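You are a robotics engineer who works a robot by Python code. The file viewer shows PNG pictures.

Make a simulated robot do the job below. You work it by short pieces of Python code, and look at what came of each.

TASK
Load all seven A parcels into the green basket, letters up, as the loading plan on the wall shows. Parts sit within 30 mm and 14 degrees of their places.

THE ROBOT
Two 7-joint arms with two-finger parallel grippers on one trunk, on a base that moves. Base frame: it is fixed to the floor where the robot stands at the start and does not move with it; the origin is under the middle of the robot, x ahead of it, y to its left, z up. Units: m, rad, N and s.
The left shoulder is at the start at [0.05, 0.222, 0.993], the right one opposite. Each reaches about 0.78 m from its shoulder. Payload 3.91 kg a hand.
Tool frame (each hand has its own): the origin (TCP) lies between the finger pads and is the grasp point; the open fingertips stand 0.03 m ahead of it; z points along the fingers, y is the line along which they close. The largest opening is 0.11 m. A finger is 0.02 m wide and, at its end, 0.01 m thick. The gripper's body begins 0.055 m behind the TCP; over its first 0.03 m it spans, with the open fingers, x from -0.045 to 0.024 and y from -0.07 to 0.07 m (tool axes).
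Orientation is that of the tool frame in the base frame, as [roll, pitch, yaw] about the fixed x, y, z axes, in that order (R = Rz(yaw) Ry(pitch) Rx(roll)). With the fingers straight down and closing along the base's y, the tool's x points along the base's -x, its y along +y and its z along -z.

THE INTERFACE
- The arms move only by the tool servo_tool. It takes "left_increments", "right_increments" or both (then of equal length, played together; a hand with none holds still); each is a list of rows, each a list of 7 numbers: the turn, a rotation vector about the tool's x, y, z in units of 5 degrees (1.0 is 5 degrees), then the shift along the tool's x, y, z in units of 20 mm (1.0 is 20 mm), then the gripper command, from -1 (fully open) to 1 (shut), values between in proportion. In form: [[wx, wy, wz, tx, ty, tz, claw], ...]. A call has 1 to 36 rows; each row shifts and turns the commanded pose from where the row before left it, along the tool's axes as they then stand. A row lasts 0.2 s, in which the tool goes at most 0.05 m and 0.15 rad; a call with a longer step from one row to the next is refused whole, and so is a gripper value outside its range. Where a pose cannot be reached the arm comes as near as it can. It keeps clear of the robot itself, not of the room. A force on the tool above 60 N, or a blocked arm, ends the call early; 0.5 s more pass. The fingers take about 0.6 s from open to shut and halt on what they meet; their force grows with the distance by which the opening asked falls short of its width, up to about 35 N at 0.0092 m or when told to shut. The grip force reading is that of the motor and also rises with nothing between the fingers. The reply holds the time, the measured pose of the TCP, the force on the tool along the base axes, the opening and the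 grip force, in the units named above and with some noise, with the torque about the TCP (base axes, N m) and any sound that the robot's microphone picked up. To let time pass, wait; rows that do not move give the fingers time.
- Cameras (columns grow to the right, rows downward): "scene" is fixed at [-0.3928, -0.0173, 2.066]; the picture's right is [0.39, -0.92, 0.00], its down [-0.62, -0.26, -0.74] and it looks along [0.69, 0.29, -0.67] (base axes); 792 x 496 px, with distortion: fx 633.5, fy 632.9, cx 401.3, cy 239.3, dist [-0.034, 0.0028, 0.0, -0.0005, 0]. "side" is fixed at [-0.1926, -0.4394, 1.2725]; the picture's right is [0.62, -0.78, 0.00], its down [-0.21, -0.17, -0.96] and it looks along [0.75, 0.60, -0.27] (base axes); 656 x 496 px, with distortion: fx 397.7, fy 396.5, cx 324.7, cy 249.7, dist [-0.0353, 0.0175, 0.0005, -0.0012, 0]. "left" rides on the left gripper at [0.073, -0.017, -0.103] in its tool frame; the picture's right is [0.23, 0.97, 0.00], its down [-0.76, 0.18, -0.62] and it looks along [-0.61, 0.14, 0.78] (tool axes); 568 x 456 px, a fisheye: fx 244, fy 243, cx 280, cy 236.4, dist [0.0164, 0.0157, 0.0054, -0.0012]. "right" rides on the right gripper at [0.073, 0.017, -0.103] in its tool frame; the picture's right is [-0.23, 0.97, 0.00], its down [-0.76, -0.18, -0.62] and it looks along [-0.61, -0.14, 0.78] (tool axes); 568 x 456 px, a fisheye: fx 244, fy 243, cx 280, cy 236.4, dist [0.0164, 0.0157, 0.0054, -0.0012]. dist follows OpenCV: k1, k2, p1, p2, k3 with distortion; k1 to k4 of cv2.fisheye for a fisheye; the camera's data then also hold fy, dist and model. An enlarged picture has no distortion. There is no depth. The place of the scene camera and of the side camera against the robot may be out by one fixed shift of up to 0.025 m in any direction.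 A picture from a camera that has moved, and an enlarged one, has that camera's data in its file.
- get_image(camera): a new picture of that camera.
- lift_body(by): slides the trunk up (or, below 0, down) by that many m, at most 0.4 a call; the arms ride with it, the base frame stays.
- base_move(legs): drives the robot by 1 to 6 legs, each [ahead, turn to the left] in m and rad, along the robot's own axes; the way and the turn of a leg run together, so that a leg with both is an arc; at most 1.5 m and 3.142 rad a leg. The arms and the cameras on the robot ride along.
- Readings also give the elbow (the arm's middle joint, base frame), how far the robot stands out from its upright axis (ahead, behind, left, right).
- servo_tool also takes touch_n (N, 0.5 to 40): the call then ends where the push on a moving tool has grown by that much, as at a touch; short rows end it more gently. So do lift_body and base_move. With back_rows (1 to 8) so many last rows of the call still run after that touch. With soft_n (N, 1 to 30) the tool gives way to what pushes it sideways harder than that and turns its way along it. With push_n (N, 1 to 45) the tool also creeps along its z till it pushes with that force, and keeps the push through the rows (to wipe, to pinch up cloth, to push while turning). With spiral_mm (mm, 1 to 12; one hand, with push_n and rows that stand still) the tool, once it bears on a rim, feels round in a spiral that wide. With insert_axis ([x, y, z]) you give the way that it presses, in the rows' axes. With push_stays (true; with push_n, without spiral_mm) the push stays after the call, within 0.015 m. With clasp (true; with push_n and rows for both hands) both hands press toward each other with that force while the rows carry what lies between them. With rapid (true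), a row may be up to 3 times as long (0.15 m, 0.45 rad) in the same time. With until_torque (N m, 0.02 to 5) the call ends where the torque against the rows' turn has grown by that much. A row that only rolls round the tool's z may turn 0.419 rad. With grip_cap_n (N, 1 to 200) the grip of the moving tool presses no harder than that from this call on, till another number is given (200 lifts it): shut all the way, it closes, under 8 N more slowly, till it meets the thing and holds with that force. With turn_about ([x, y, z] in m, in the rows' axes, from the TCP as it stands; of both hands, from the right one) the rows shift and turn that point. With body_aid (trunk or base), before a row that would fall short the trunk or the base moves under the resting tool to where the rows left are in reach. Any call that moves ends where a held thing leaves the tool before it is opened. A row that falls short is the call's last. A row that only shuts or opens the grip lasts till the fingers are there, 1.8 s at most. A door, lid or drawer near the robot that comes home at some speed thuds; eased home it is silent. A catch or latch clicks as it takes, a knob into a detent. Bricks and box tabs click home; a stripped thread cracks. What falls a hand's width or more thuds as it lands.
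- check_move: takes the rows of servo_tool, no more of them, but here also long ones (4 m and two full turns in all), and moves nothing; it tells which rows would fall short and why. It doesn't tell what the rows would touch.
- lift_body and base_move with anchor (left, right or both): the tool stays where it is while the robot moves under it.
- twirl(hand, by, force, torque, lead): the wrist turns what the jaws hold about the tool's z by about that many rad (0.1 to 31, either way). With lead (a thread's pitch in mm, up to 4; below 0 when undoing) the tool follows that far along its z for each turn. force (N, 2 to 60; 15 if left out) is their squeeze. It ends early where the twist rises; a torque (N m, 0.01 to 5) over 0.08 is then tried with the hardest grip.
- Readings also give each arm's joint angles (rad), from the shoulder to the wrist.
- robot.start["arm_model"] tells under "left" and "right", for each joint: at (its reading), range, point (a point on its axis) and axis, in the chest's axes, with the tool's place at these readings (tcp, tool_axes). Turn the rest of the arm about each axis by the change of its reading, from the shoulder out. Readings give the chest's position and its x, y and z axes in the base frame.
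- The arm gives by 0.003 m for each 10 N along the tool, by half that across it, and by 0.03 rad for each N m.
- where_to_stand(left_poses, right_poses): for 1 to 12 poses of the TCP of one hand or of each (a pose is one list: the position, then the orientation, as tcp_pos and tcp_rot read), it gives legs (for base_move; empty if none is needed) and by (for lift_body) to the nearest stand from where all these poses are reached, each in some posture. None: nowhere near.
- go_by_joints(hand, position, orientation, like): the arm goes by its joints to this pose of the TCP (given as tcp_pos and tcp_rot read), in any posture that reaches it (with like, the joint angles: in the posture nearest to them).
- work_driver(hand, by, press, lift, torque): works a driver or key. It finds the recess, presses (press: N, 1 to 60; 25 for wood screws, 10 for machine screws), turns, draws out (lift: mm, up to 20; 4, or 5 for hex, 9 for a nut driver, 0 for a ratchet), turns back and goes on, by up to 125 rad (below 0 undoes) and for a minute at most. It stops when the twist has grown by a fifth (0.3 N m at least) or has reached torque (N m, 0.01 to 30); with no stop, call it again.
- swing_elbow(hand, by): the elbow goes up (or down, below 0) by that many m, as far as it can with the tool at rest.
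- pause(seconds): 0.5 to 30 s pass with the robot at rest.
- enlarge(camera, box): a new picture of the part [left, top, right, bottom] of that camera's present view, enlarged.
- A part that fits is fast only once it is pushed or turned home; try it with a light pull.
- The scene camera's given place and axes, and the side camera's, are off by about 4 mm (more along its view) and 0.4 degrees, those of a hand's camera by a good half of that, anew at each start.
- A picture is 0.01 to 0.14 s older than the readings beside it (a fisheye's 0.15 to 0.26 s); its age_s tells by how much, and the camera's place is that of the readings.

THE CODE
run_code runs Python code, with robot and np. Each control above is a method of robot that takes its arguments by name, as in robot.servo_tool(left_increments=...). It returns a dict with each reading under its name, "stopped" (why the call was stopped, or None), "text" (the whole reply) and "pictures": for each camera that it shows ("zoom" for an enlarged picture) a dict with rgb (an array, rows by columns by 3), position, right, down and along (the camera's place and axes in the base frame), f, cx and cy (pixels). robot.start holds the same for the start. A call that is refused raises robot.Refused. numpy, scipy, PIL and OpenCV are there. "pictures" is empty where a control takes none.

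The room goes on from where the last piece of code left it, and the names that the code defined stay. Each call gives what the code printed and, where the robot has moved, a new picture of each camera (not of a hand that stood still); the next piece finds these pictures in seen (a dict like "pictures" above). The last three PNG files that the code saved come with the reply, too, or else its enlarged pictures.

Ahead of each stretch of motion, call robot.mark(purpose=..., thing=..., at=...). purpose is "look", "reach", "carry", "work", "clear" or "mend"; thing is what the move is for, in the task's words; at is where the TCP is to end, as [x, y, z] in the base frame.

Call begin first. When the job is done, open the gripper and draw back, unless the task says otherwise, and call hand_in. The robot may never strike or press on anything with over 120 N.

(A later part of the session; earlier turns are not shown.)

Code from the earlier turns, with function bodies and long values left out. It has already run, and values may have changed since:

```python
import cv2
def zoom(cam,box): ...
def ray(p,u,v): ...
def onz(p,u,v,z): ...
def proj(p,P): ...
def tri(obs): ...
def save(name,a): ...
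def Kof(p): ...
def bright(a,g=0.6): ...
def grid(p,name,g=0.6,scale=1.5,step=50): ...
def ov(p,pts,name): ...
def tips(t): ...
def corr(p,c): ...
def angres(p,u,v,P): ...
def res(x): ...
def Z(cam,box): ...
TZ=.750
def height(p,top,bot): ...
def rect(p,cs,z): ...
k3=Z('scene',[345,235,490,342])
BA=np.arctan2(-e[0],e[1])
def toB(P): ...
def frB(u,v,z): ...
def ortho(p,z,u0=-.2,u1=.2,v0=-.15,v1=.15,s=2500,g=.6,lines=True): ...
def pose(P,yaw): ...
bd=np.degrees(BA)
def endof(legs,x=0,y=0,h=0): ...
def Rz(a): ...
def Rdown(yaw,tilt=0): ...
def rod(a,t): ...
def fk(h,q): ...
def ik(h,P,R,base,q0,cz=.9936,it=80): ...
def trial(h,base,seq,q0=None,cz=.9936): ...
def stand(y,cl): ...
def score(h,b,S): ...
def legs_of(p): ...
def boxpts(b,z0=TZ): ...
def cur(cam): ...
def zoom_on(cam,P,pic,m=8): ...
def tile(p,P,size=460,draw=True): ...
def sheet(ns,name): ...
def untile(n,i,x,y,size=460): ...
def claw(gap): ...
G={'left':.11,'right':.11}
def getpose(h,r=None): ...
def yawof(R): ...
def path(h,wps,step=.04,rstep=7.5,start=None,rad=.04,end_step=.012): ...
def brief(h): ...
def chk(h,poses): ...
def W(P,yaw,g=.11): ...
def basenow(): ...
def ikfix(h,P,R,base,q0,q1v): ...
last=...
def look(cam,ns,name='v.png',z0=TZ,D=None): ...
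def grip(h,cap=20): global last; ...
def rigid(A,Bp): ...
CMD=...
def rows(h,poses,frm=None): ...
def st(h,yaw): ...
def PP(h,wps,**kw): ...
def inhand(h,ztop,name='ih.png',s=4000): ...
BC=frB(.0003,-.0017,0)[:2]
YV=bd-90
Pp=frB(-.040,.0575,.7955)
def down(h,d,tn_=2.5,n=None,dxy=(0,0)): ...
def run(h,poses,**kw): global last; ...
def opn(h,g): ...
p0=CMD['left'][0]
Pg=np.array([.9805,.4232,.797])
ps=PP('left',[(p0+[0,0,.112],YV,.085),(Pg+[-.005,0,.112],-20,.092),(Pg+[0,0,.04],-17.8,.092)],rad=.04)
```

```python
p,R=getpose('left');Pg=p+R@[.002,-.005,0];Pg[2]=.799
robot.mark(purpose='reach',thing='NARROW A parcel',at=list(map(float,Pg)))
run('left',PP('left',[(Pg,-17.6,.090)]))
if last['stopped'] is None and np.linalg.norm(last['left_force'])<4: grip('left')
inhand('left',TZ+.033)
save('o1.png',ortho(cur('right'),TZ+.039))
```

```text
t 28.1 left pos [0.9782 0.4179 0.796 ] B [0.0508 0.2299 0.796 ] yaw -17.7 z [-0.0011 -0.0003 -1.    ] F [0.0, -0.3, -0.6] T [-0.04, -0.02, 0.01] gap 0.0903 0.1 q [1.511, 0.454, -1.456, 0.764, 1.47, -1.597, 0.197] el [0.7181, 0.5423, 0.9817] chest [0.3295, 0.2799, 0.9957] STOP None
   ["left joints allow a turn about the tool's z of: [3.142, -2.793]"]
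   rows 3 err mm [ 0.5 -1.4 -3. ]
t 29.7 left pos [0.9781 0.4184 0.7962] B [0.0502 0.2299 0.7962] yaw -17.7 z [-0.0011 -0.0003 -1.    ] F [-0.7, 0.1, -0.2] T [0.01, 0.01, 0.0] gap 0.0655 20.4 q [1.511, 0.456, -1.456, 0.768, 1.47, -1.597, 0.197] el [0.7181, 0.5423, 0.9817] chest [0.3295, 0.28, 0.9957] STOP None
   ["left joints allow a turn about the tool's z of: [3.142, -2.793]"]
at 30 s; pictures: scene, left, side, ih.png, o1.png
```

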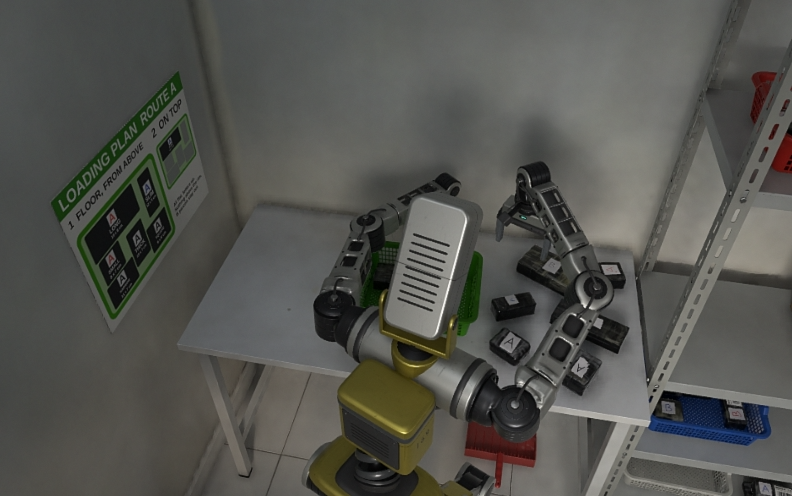

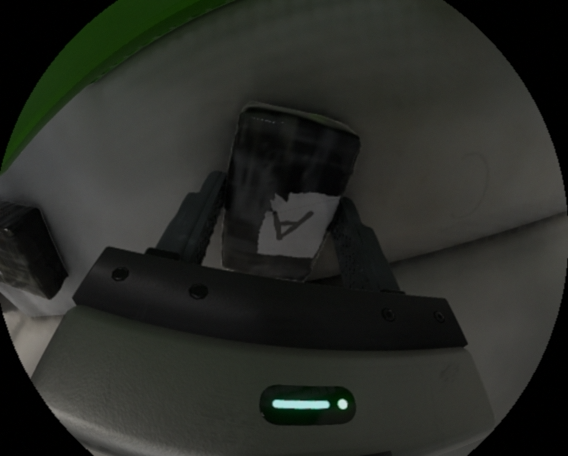

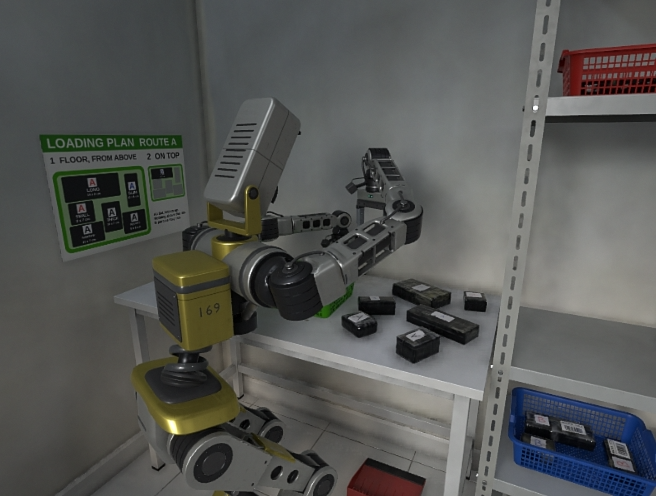

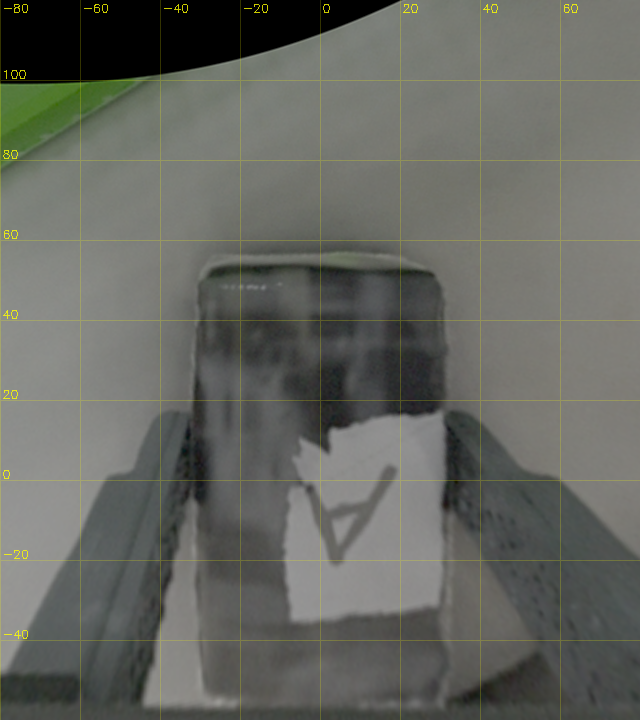

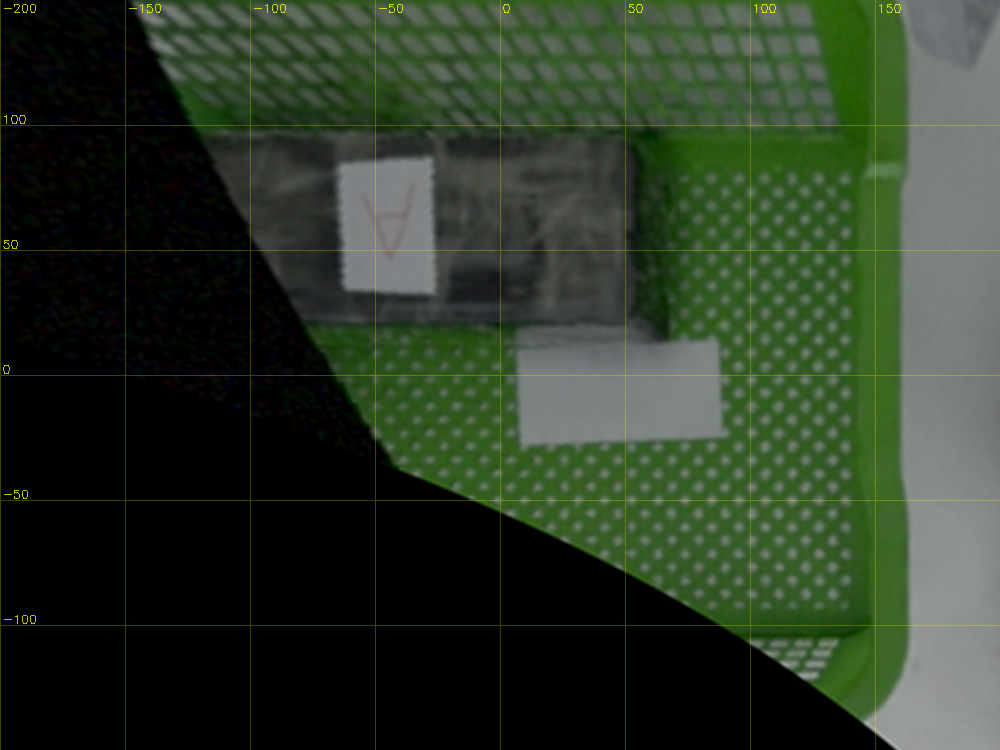

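```python
CMD['left']=(CMD['left'][0]-[0,0,.0025],CMD['left'][1])
Pp=frB(-.084,-.064,.800);p0=CMD['left'][0]
ps=PP('left',[(p0+[-.004,0,.122],-20,0),(frB(-.075,-.054,.925),YV,0),(Pp+[0,0,.009],YV,0)],rad=.04)
chk('left',ps)
robot.mark(purpose='carry',thing='NARROW A parcel',at=list(map(float,Pp)))
run('left',ps)
pic=cur('left');save('o1.png',ortho(pic,TZ+.004));save('o2.png',ortho(pic,TZ+.040))
```

```text
every row is in reach
t 33.1 left pos [0.6612 0.4782 0.8088] B [-0.0831 -0.0637  0.8088] yaw -76.4 z [ 0.0037 -0.0001 -1.    ] F [-0.3, 0.4, -1.7] T [-0.03, 0.02, 0.01] gap 0.0654 21.0 q [1.496, 1.358, -1.463, 2.452, 1.585, -1.602, -0.038] el [0.5628, 0.7522, 0.9906] chest [0.3307, 0.2784, 0.9924] STOP None
   ["left joints allow a turn about the tool's z of: [2.967, -2.967]"]
   rows 15 err mm [ 0.5 -0.8 -0.2]
at 33 s; pictures: scene, left, side, o1.png, o2.png
```

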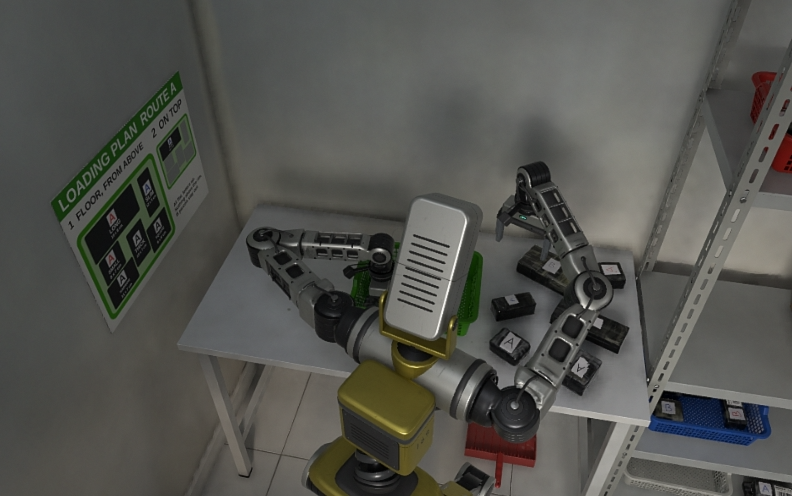

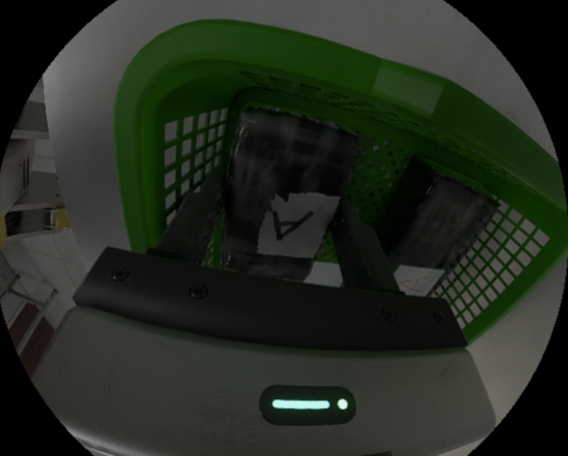

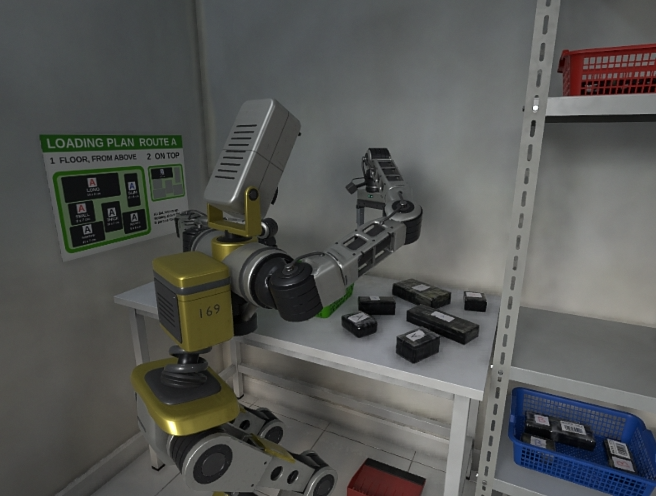

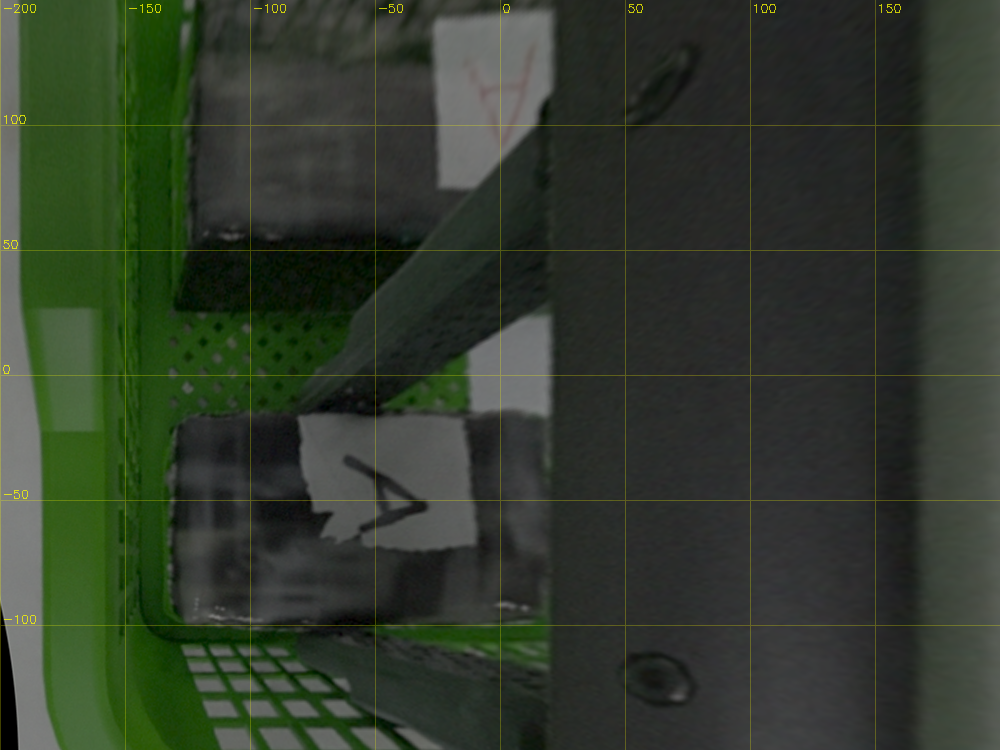

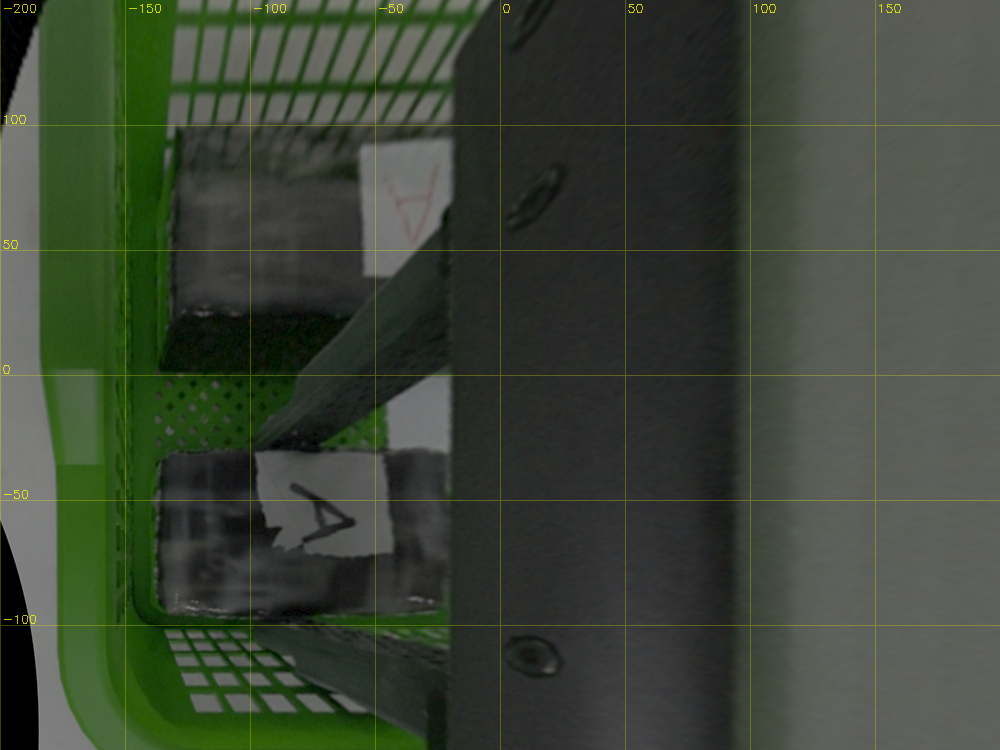

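```python
ev=frB(0,1,0)-frB(0,0,0);eu=frB(1,0,0)-frB(0,0,0)
down('left',.012,dxy=(.0008*ev)[:2])
if getpose('left')[0][2]<.8045:
    robot.mark(purpose='clear',thing='NARROW A parcel',at=list(map(float,CMD['left'][0]+[0,0,.03])))
    opn('left',.071)
pic=cur('left');save('o1.png',ortho(pic,TZ+.005));save('o2.png',ortho(cur('right'),TZ+.039))
```

```text
t 34.6 left pos [0.6612 0.4804 0.8003] B [-0.0853 -0.0632  0.8003] yaw -76.4 z [ 0.0018 -0.0006 -1.    ] F [-0.2, -0.6, 0.4] T [0.01, 0.04, 0.02] gap 0.0654 20.2 q [1.47, 1.36, -1.478, 2.449, 1.55, -1.58, -0.044] el [0.5601, 0.7485, 0.9869] chest [0.3307, 0.2783, 0.9924] STOP stopped in row 4 (left hand): the force on the tool changed by as much as was asked; the commanded pose now lies on the row's line, as far along as the tool got
   ["left joints allow a turn about the tool's z of: [2.967, -2.967]", "stopped in row 4 (left hand): the force on the tool changed by as much as was asked; the commanded pose now lies on the row's line, as far along as the tool got"]
   rows 4 err mm [-0.3  1.2  3.3]
t 35.1 left pos [0.6613 0.4805 0.8003] B [-0.0854 -0.0631  0.8003] yaw -76.4 z [ 0.0018 -0.0006 -1.    ] F [0.1, 0.1, -0.5] T [0.01, 0.01, 0.02] gap 0.0715 0.0 q [1.47, 1.36, -1.478, 2.449, 1.55, -1.58, -0.044] el [0.5601, 0.7485, 0.9869] chest [0.3307, 0.2784, 0.9924] STOP None
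   ["left joints allow a turn about the tool's z of: [2.967, -2.967]"]
   rows 1 err mm [-0.2  1.3  0. ]
at 35 s; pictures: scene, left, side, o1.png, o2.png
```

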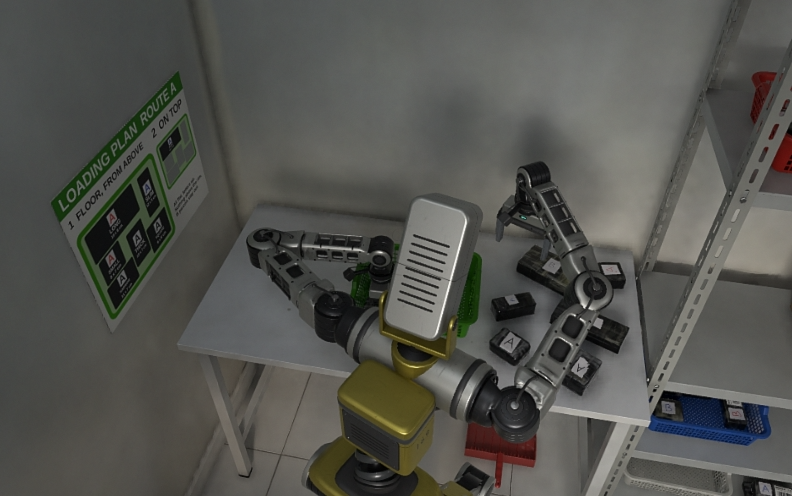

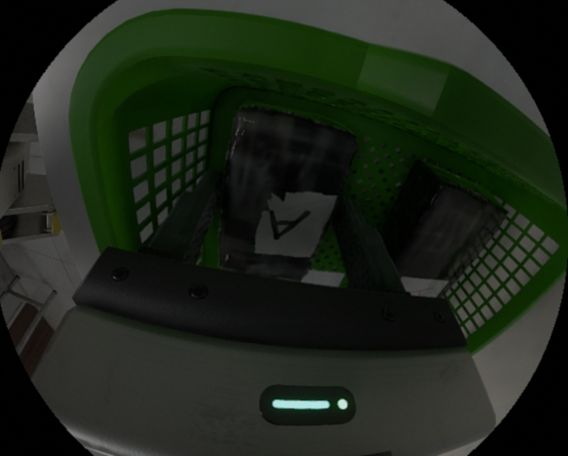

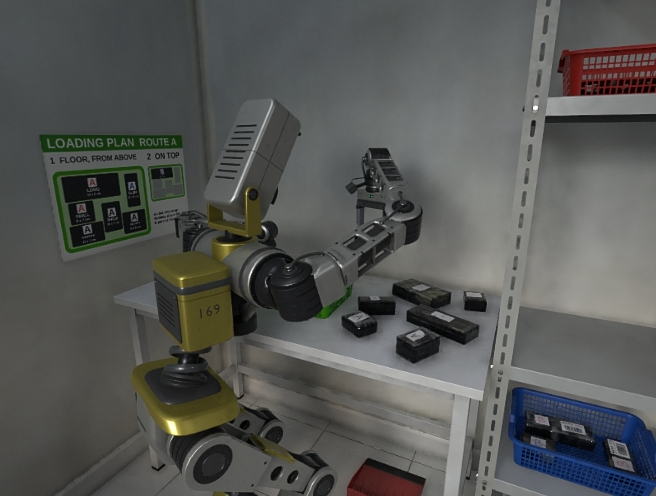

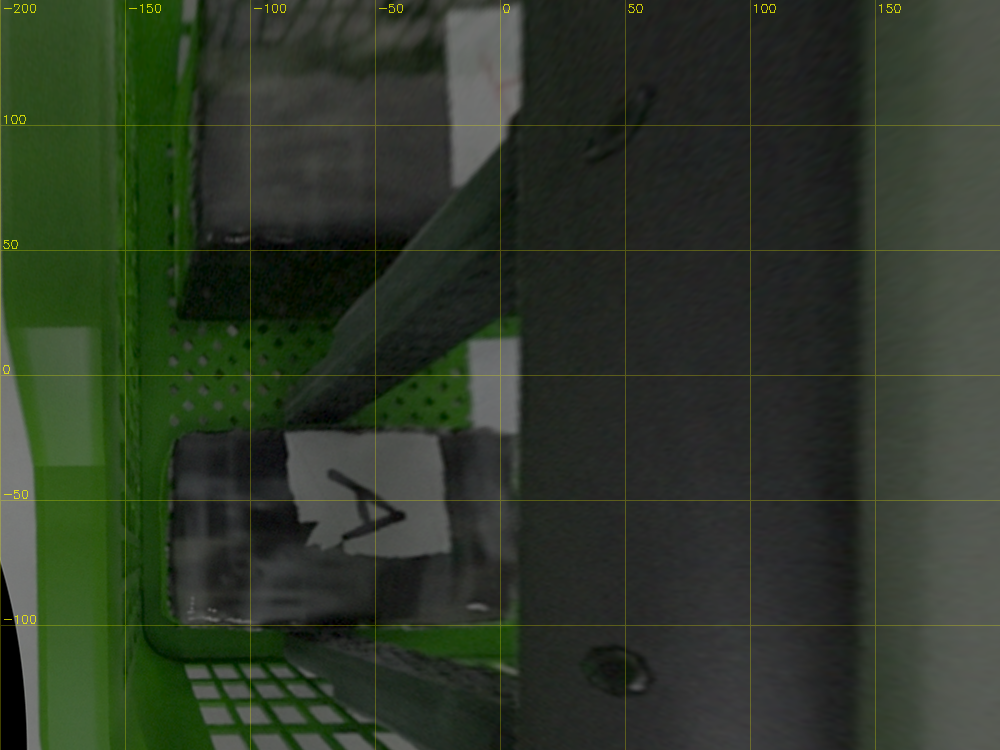

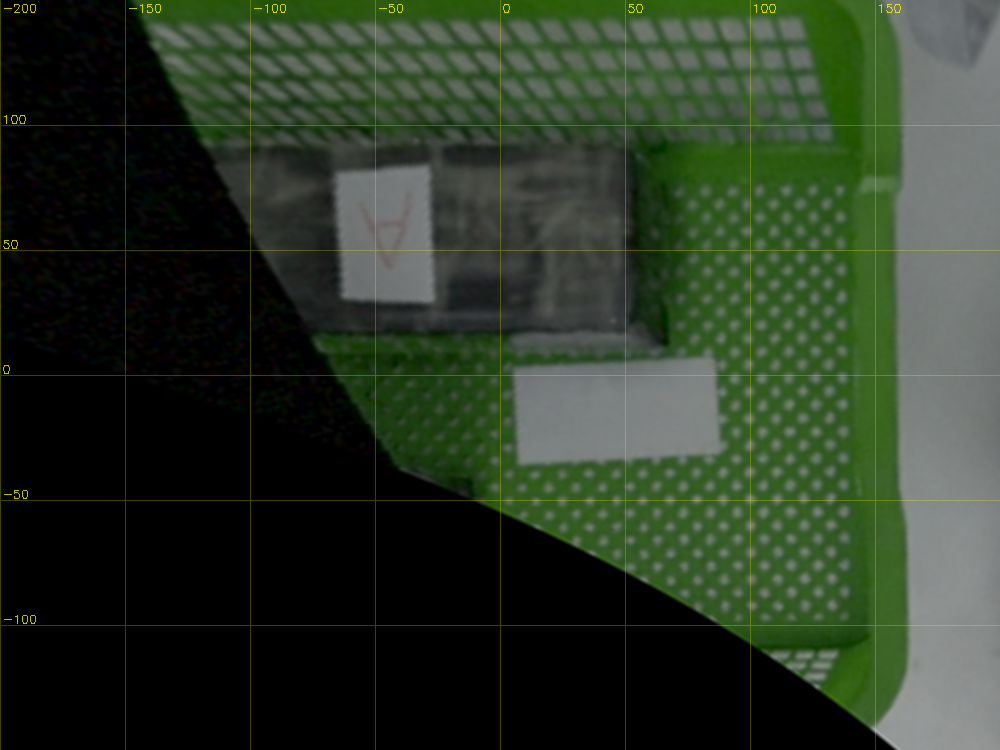

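```python
pr=cur('right');plf=cur('left');ps_=Z('scene',[345,235,490,342])
save('o1.png',np.hstack([ortho(pr,.842,s=1800),ortho(plf,.842,s=1800)]))
save('o2.png',np.hstack([ortho(k3,.842,s=1800),ortho(ps_,.842,s=1800)]))
save('o3.png',cv2.resize(bright(plf['rgb'],.45),None,fx=2,fy=2,interpolation=cv2.INTER_CUBIC))
```

```text
at 35 s; pictures: o1.png, o2.png, o3.png
```

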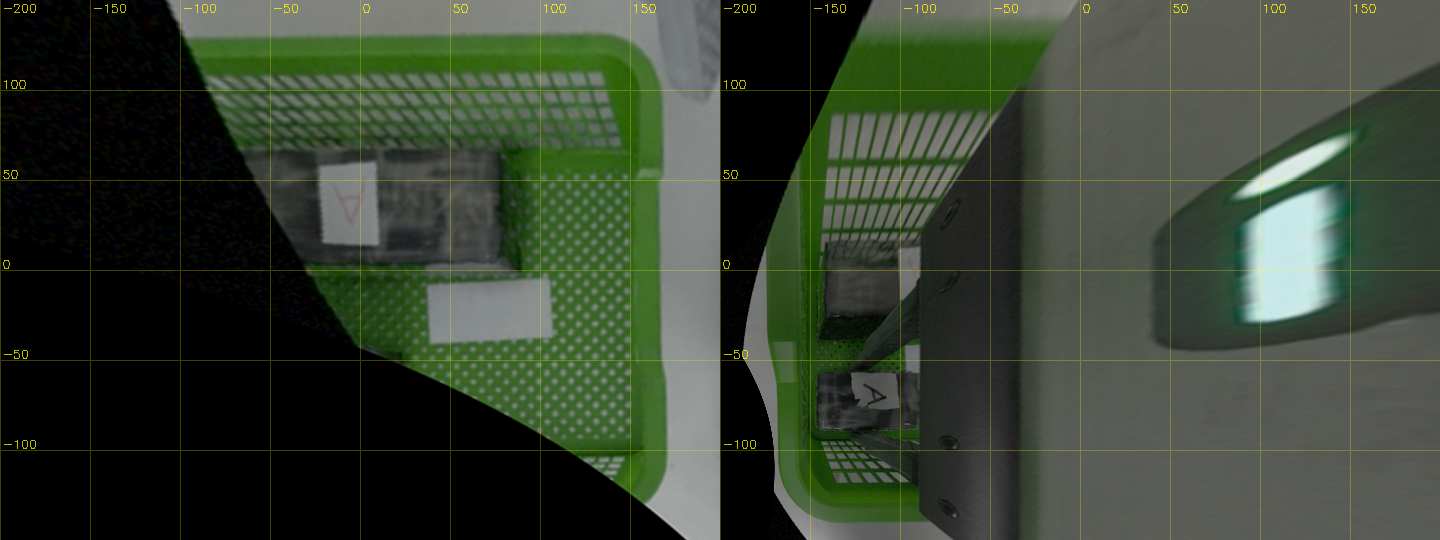

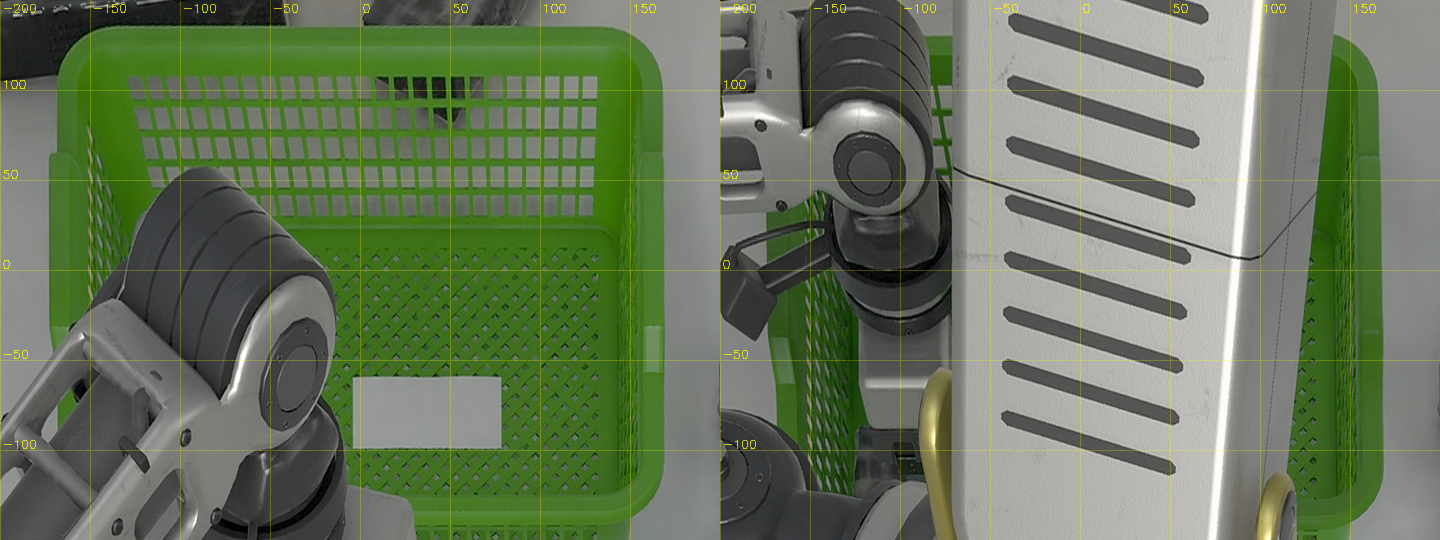

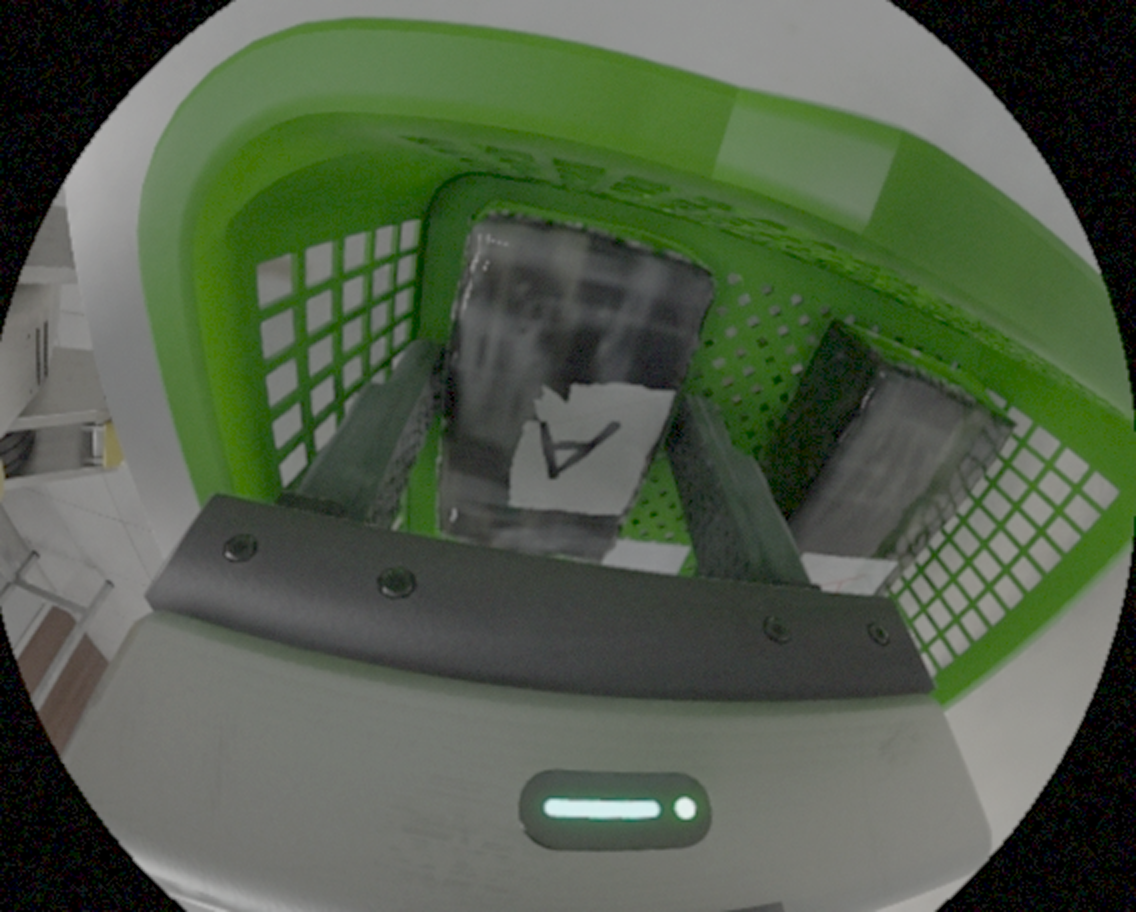

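```python
def moveB(du,dv,da):
    global BC,BA,bd,YV,eu,ev
    BC=frB(du,dv,0)[:2];BA+=np.radians(da);bd=np.degrees(BA);YV=bd-90;ev=frB(0,1,0)-frB(0,0,0);eu=frB(1,0,0)-frB(0,0,0)
BC0=BC.copy();moveB(-.0013,-.0045,.75)
p0=CMD['left'][0];Ps=frB(-.069,-.003,.798)
ps=PP('left',[(p0+[0,0,.040],YV,.071),(Ps+[0,0,.045],YV,.014),(Ps+[0,0,.028],YV,.014)],rad=.012,step=.02)
for a in ps: print(toB(a[0]),round(a[2],3))
robot.mark(purpose='work',thing='LONG and NARROW A parcels',at=list(map(float,Ps)))
ps=PP('left',[(p0+[0,0,.040],YV,.071),(Ps+[0,0,.045],YV,.014),(Ps,YV,.014)],rad=.012,step=.018,end_step=.008)
for a in ps: print(toB(a[0]),round(a[2],3))
chk('left',ps);run('left',ps)
plf=cur('left');save('o1.png',np.hstack([ortho(plf,TZ+.005,u1=.05),ortho(plf,TZ+.038,u1=.05)]))
```

```text
[-0.0835 -0.0576  0.8164] 0.071
[-0.0831 -0.0564  0.8349] 0.07
[-0.0789 -0.0406  0.8411] 0.053
[-0.0742 -0.0226  0.842 ] 0.034
[-0.0696 -0.0051  0.8401] 0.016
[-0.069 -0.003  0.826] 0.014
[-0.0835 -0.0576  0.8164] 0.071
[-0.0832 -0.0568  0.8338] 0.07
[-0.0795 -0.0427  0.841 ] 0.055
[-0.075  -0.0258  0.8419] 0.038
[-0.0706 -0.009   0.8417] 0.02
[-0.069  -0.003   0.8268] 0.014
[-0.069  -0.003   0.8096] 0.014
[-0.069 -0.003  0.798] 0.014
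every row is in reach
t 37.4 left pos [0.7223 0.4805 0.8202] B [-0.0695  0.0016  0.8202] yaw -75.7 z [ 0.0671  0.0141 -0.9976] F [0.0, 6.5, 54.7] T [0.56, -1.24, -0.15] gap 0.0277 3.2 q [1.48, 1.264, -1.41, 2.25, 1.534, -1.634, -0.138] el [0.5859, 0.7355, 0.9863] chest [0.3277, 0.2788, 0.9935] STOP None
   ["left joints allow a turn about the tool's z of: [2.793, -3.142]"]
   rows 8 err mm [ 4.3  1.7 22.2]
at 37 s; pictures: scene, left, side, o1.png
```

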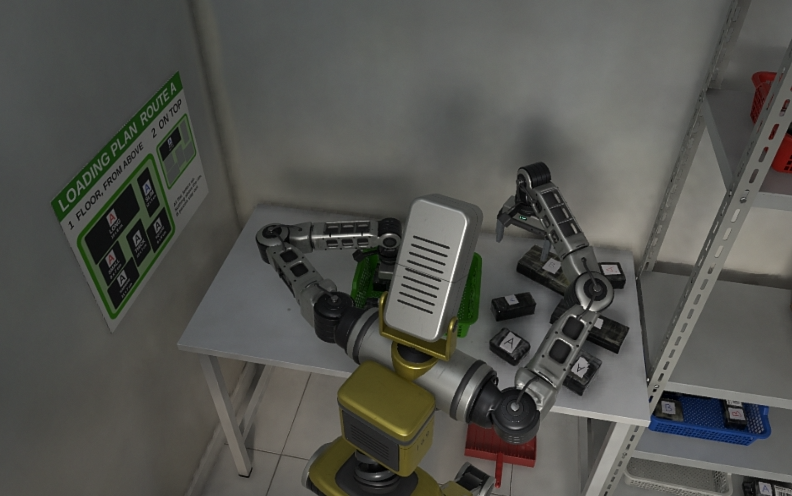

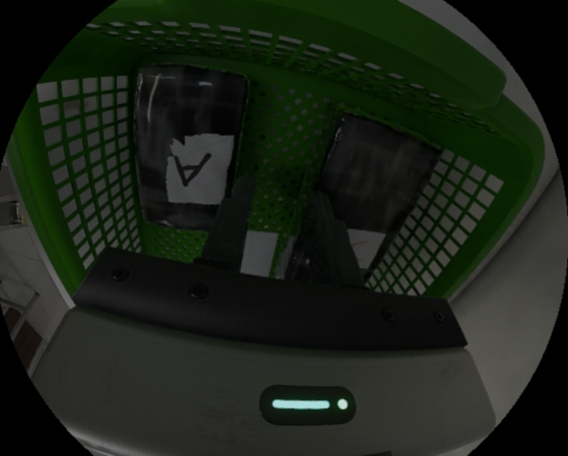

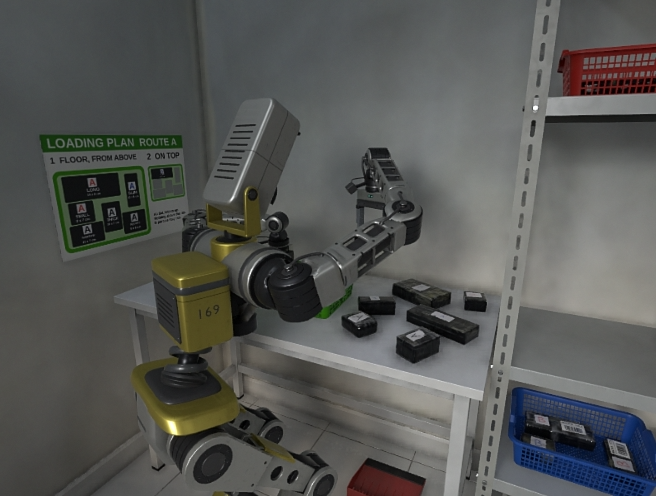

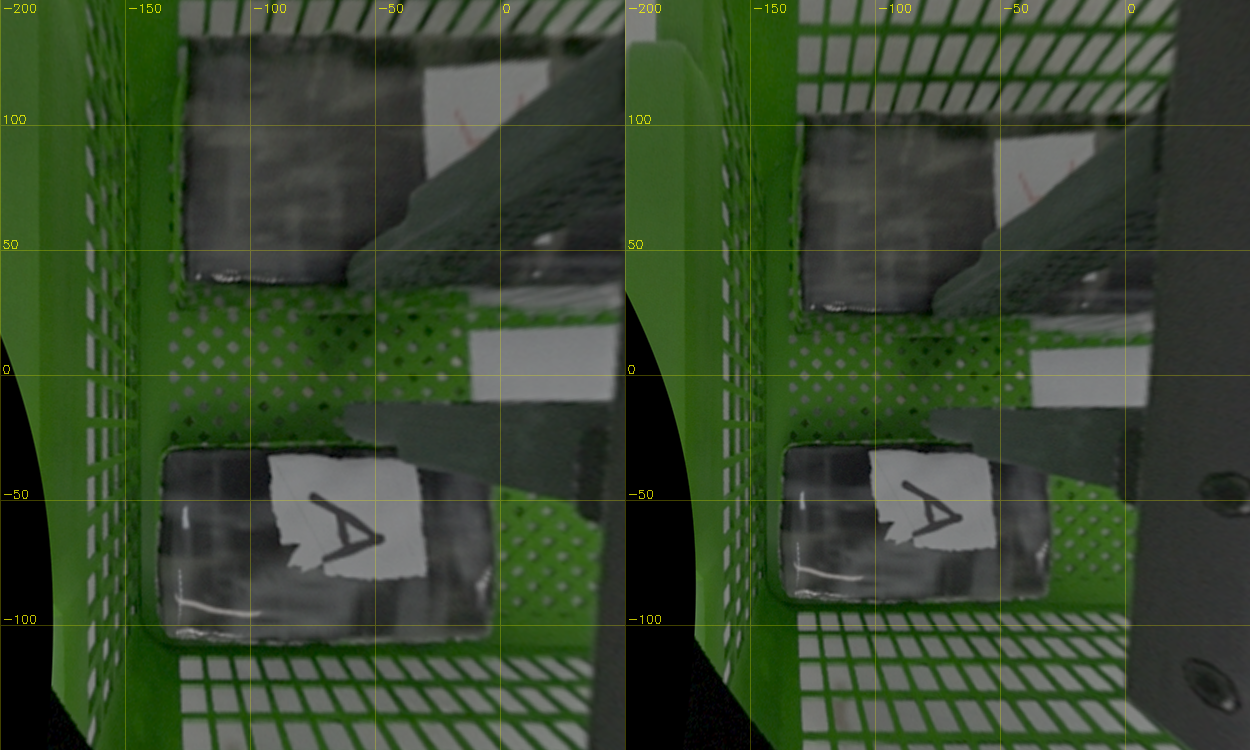

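```python
Pu=frB(-.069,-.003,.825)
robot.mark(purpose='mend',thing='LONG A parcel',at=list(map(float,Pu)))
run('left',[W(Pu-[0,0,.010],YV,.014),W(Pu,YV,.014),W(Pu,YV,.014)])
plf=cur('left');save('o1.png',np.hstack([ortho(plf,TZ+.005,u1=.05),ortho(plf,TZ+.040,u1=.05)]))
```

```text
t 38.3 left pos [0.7169 0.4796 0.8241] B [-0.07   -0.0039  0.8241] yaw -75.6 z [ 0.0037  0.004  -1.    ] F [-0.7, 0.4, 0.4] T [0.01, 0.0, 0.0] gap 0.0143 0.1 q [1.489, 1.257, -1.395, 2.231, 1.604, -1.665, -0.143] el [0.5886, 0.7359, 0.9854] chest [0.3305, 0.2799, 0.9928] STOP None
   ["left joints allow a turn about the tool's z of: [2.793, -3.142]"]
   rows 3 err mm [-1.1  0.8 -0.9]
at 38 s; pictures: scene, left, side, o1.png
```

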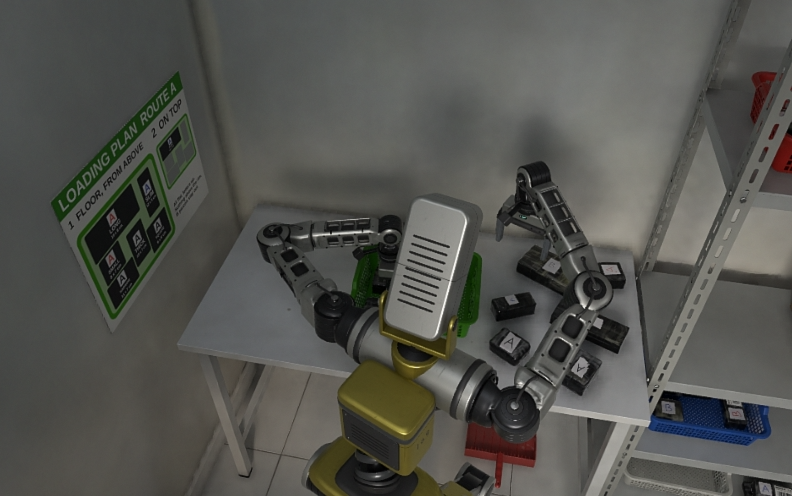

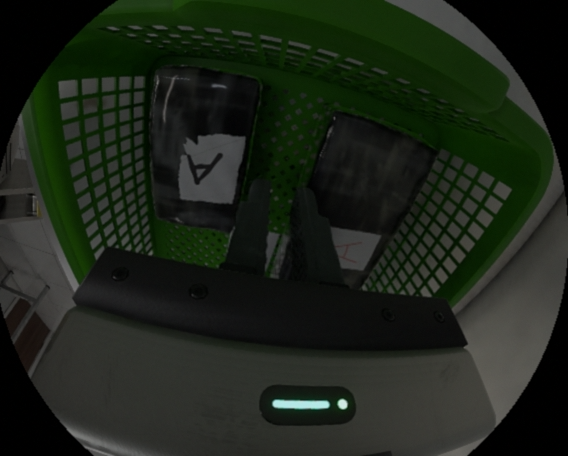

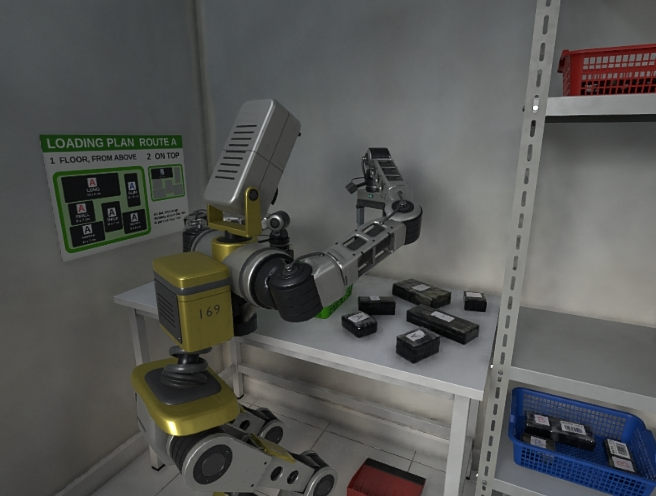

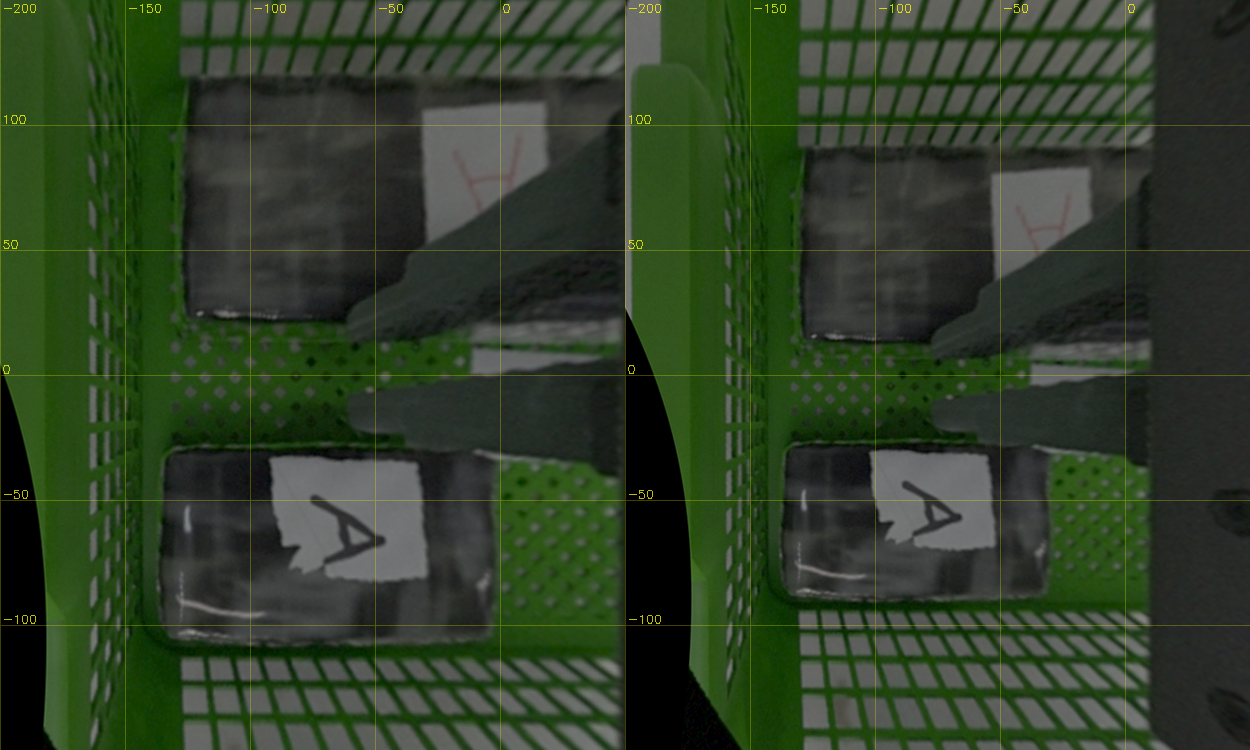

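```python
Ps=frB(-.069,-.008,.798)
robot.mark(purpose='work',thing='LONG and NARROW A parcels',at=list(map(float,Ps)))
ps=[W(Ps+[0,0,.027],YV,0)]+[W(Ps+[0,0,.027*(1-k/5)],YV,0) for k in range(1,6)]
run('left',ps,touch_n=4)
if last['stopped'] is None:
    gs=[.014,.022,.028,.034,.040,.045,.050]
    run('left',[W(Ps+ev*.001*(k+1)/len(gs),YV,g) for k,g in enumerate(gs)])
plf=cur('left');save('o1.png',np.hstack([ortho(plf,TZ+.005,u1=.05),ortho(plf,TZ+.040,u1=.05)]));save('o2.png',ortho(cur('right'),TZ+.040))
```

```text
t 40.1 left pos [0.7139 0.478  0.7971] B [-0.0692 -0.0072  0.7971] yaw -75.5 z [-0.004  0.001 -1.   ] F [0.0, -0.4, 0.6] T [0.01, -0.04, -0.01] gap 0.0008 0.0 q [1.422, 1.262, -1.429, 2.246, 1.538, -1.6, -0.136] el [0.5863, 0.7375, 0.9784] chest [0.3305, 0.28, 0.9932] STOP None
   ["left joints allow a turn about the tool's z of: [2.793, -3.142]"]
   rows 6 err mm [ 0.7  0.4 -0.9]
t 41.9 left pos [0.7132 0.4784 0.7974] B [-0.0698 -0.0078  0.7974] yaw -75.5 z [-0.003   0.0013 -1.    ] F [0.7, 0.0, 0.2] T [0.01, -0.02, 0.0] gap 0.0497 0.0 q [1.422, 1.26, -1.428, 2.241, 1.539, -1.602, -0.138] el [0.587, 0.7361, 0.9794] chest [0.3306, 0.2799, 0.9932] STOP None
   ["left joints allow a turn about the tool's z of: [2.793, -3.142]"]
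   rows 7 err mm [-0.9  0.6 -0.6]
at 42 s; pictures: scene, left, side, o1.png, o2.png
```

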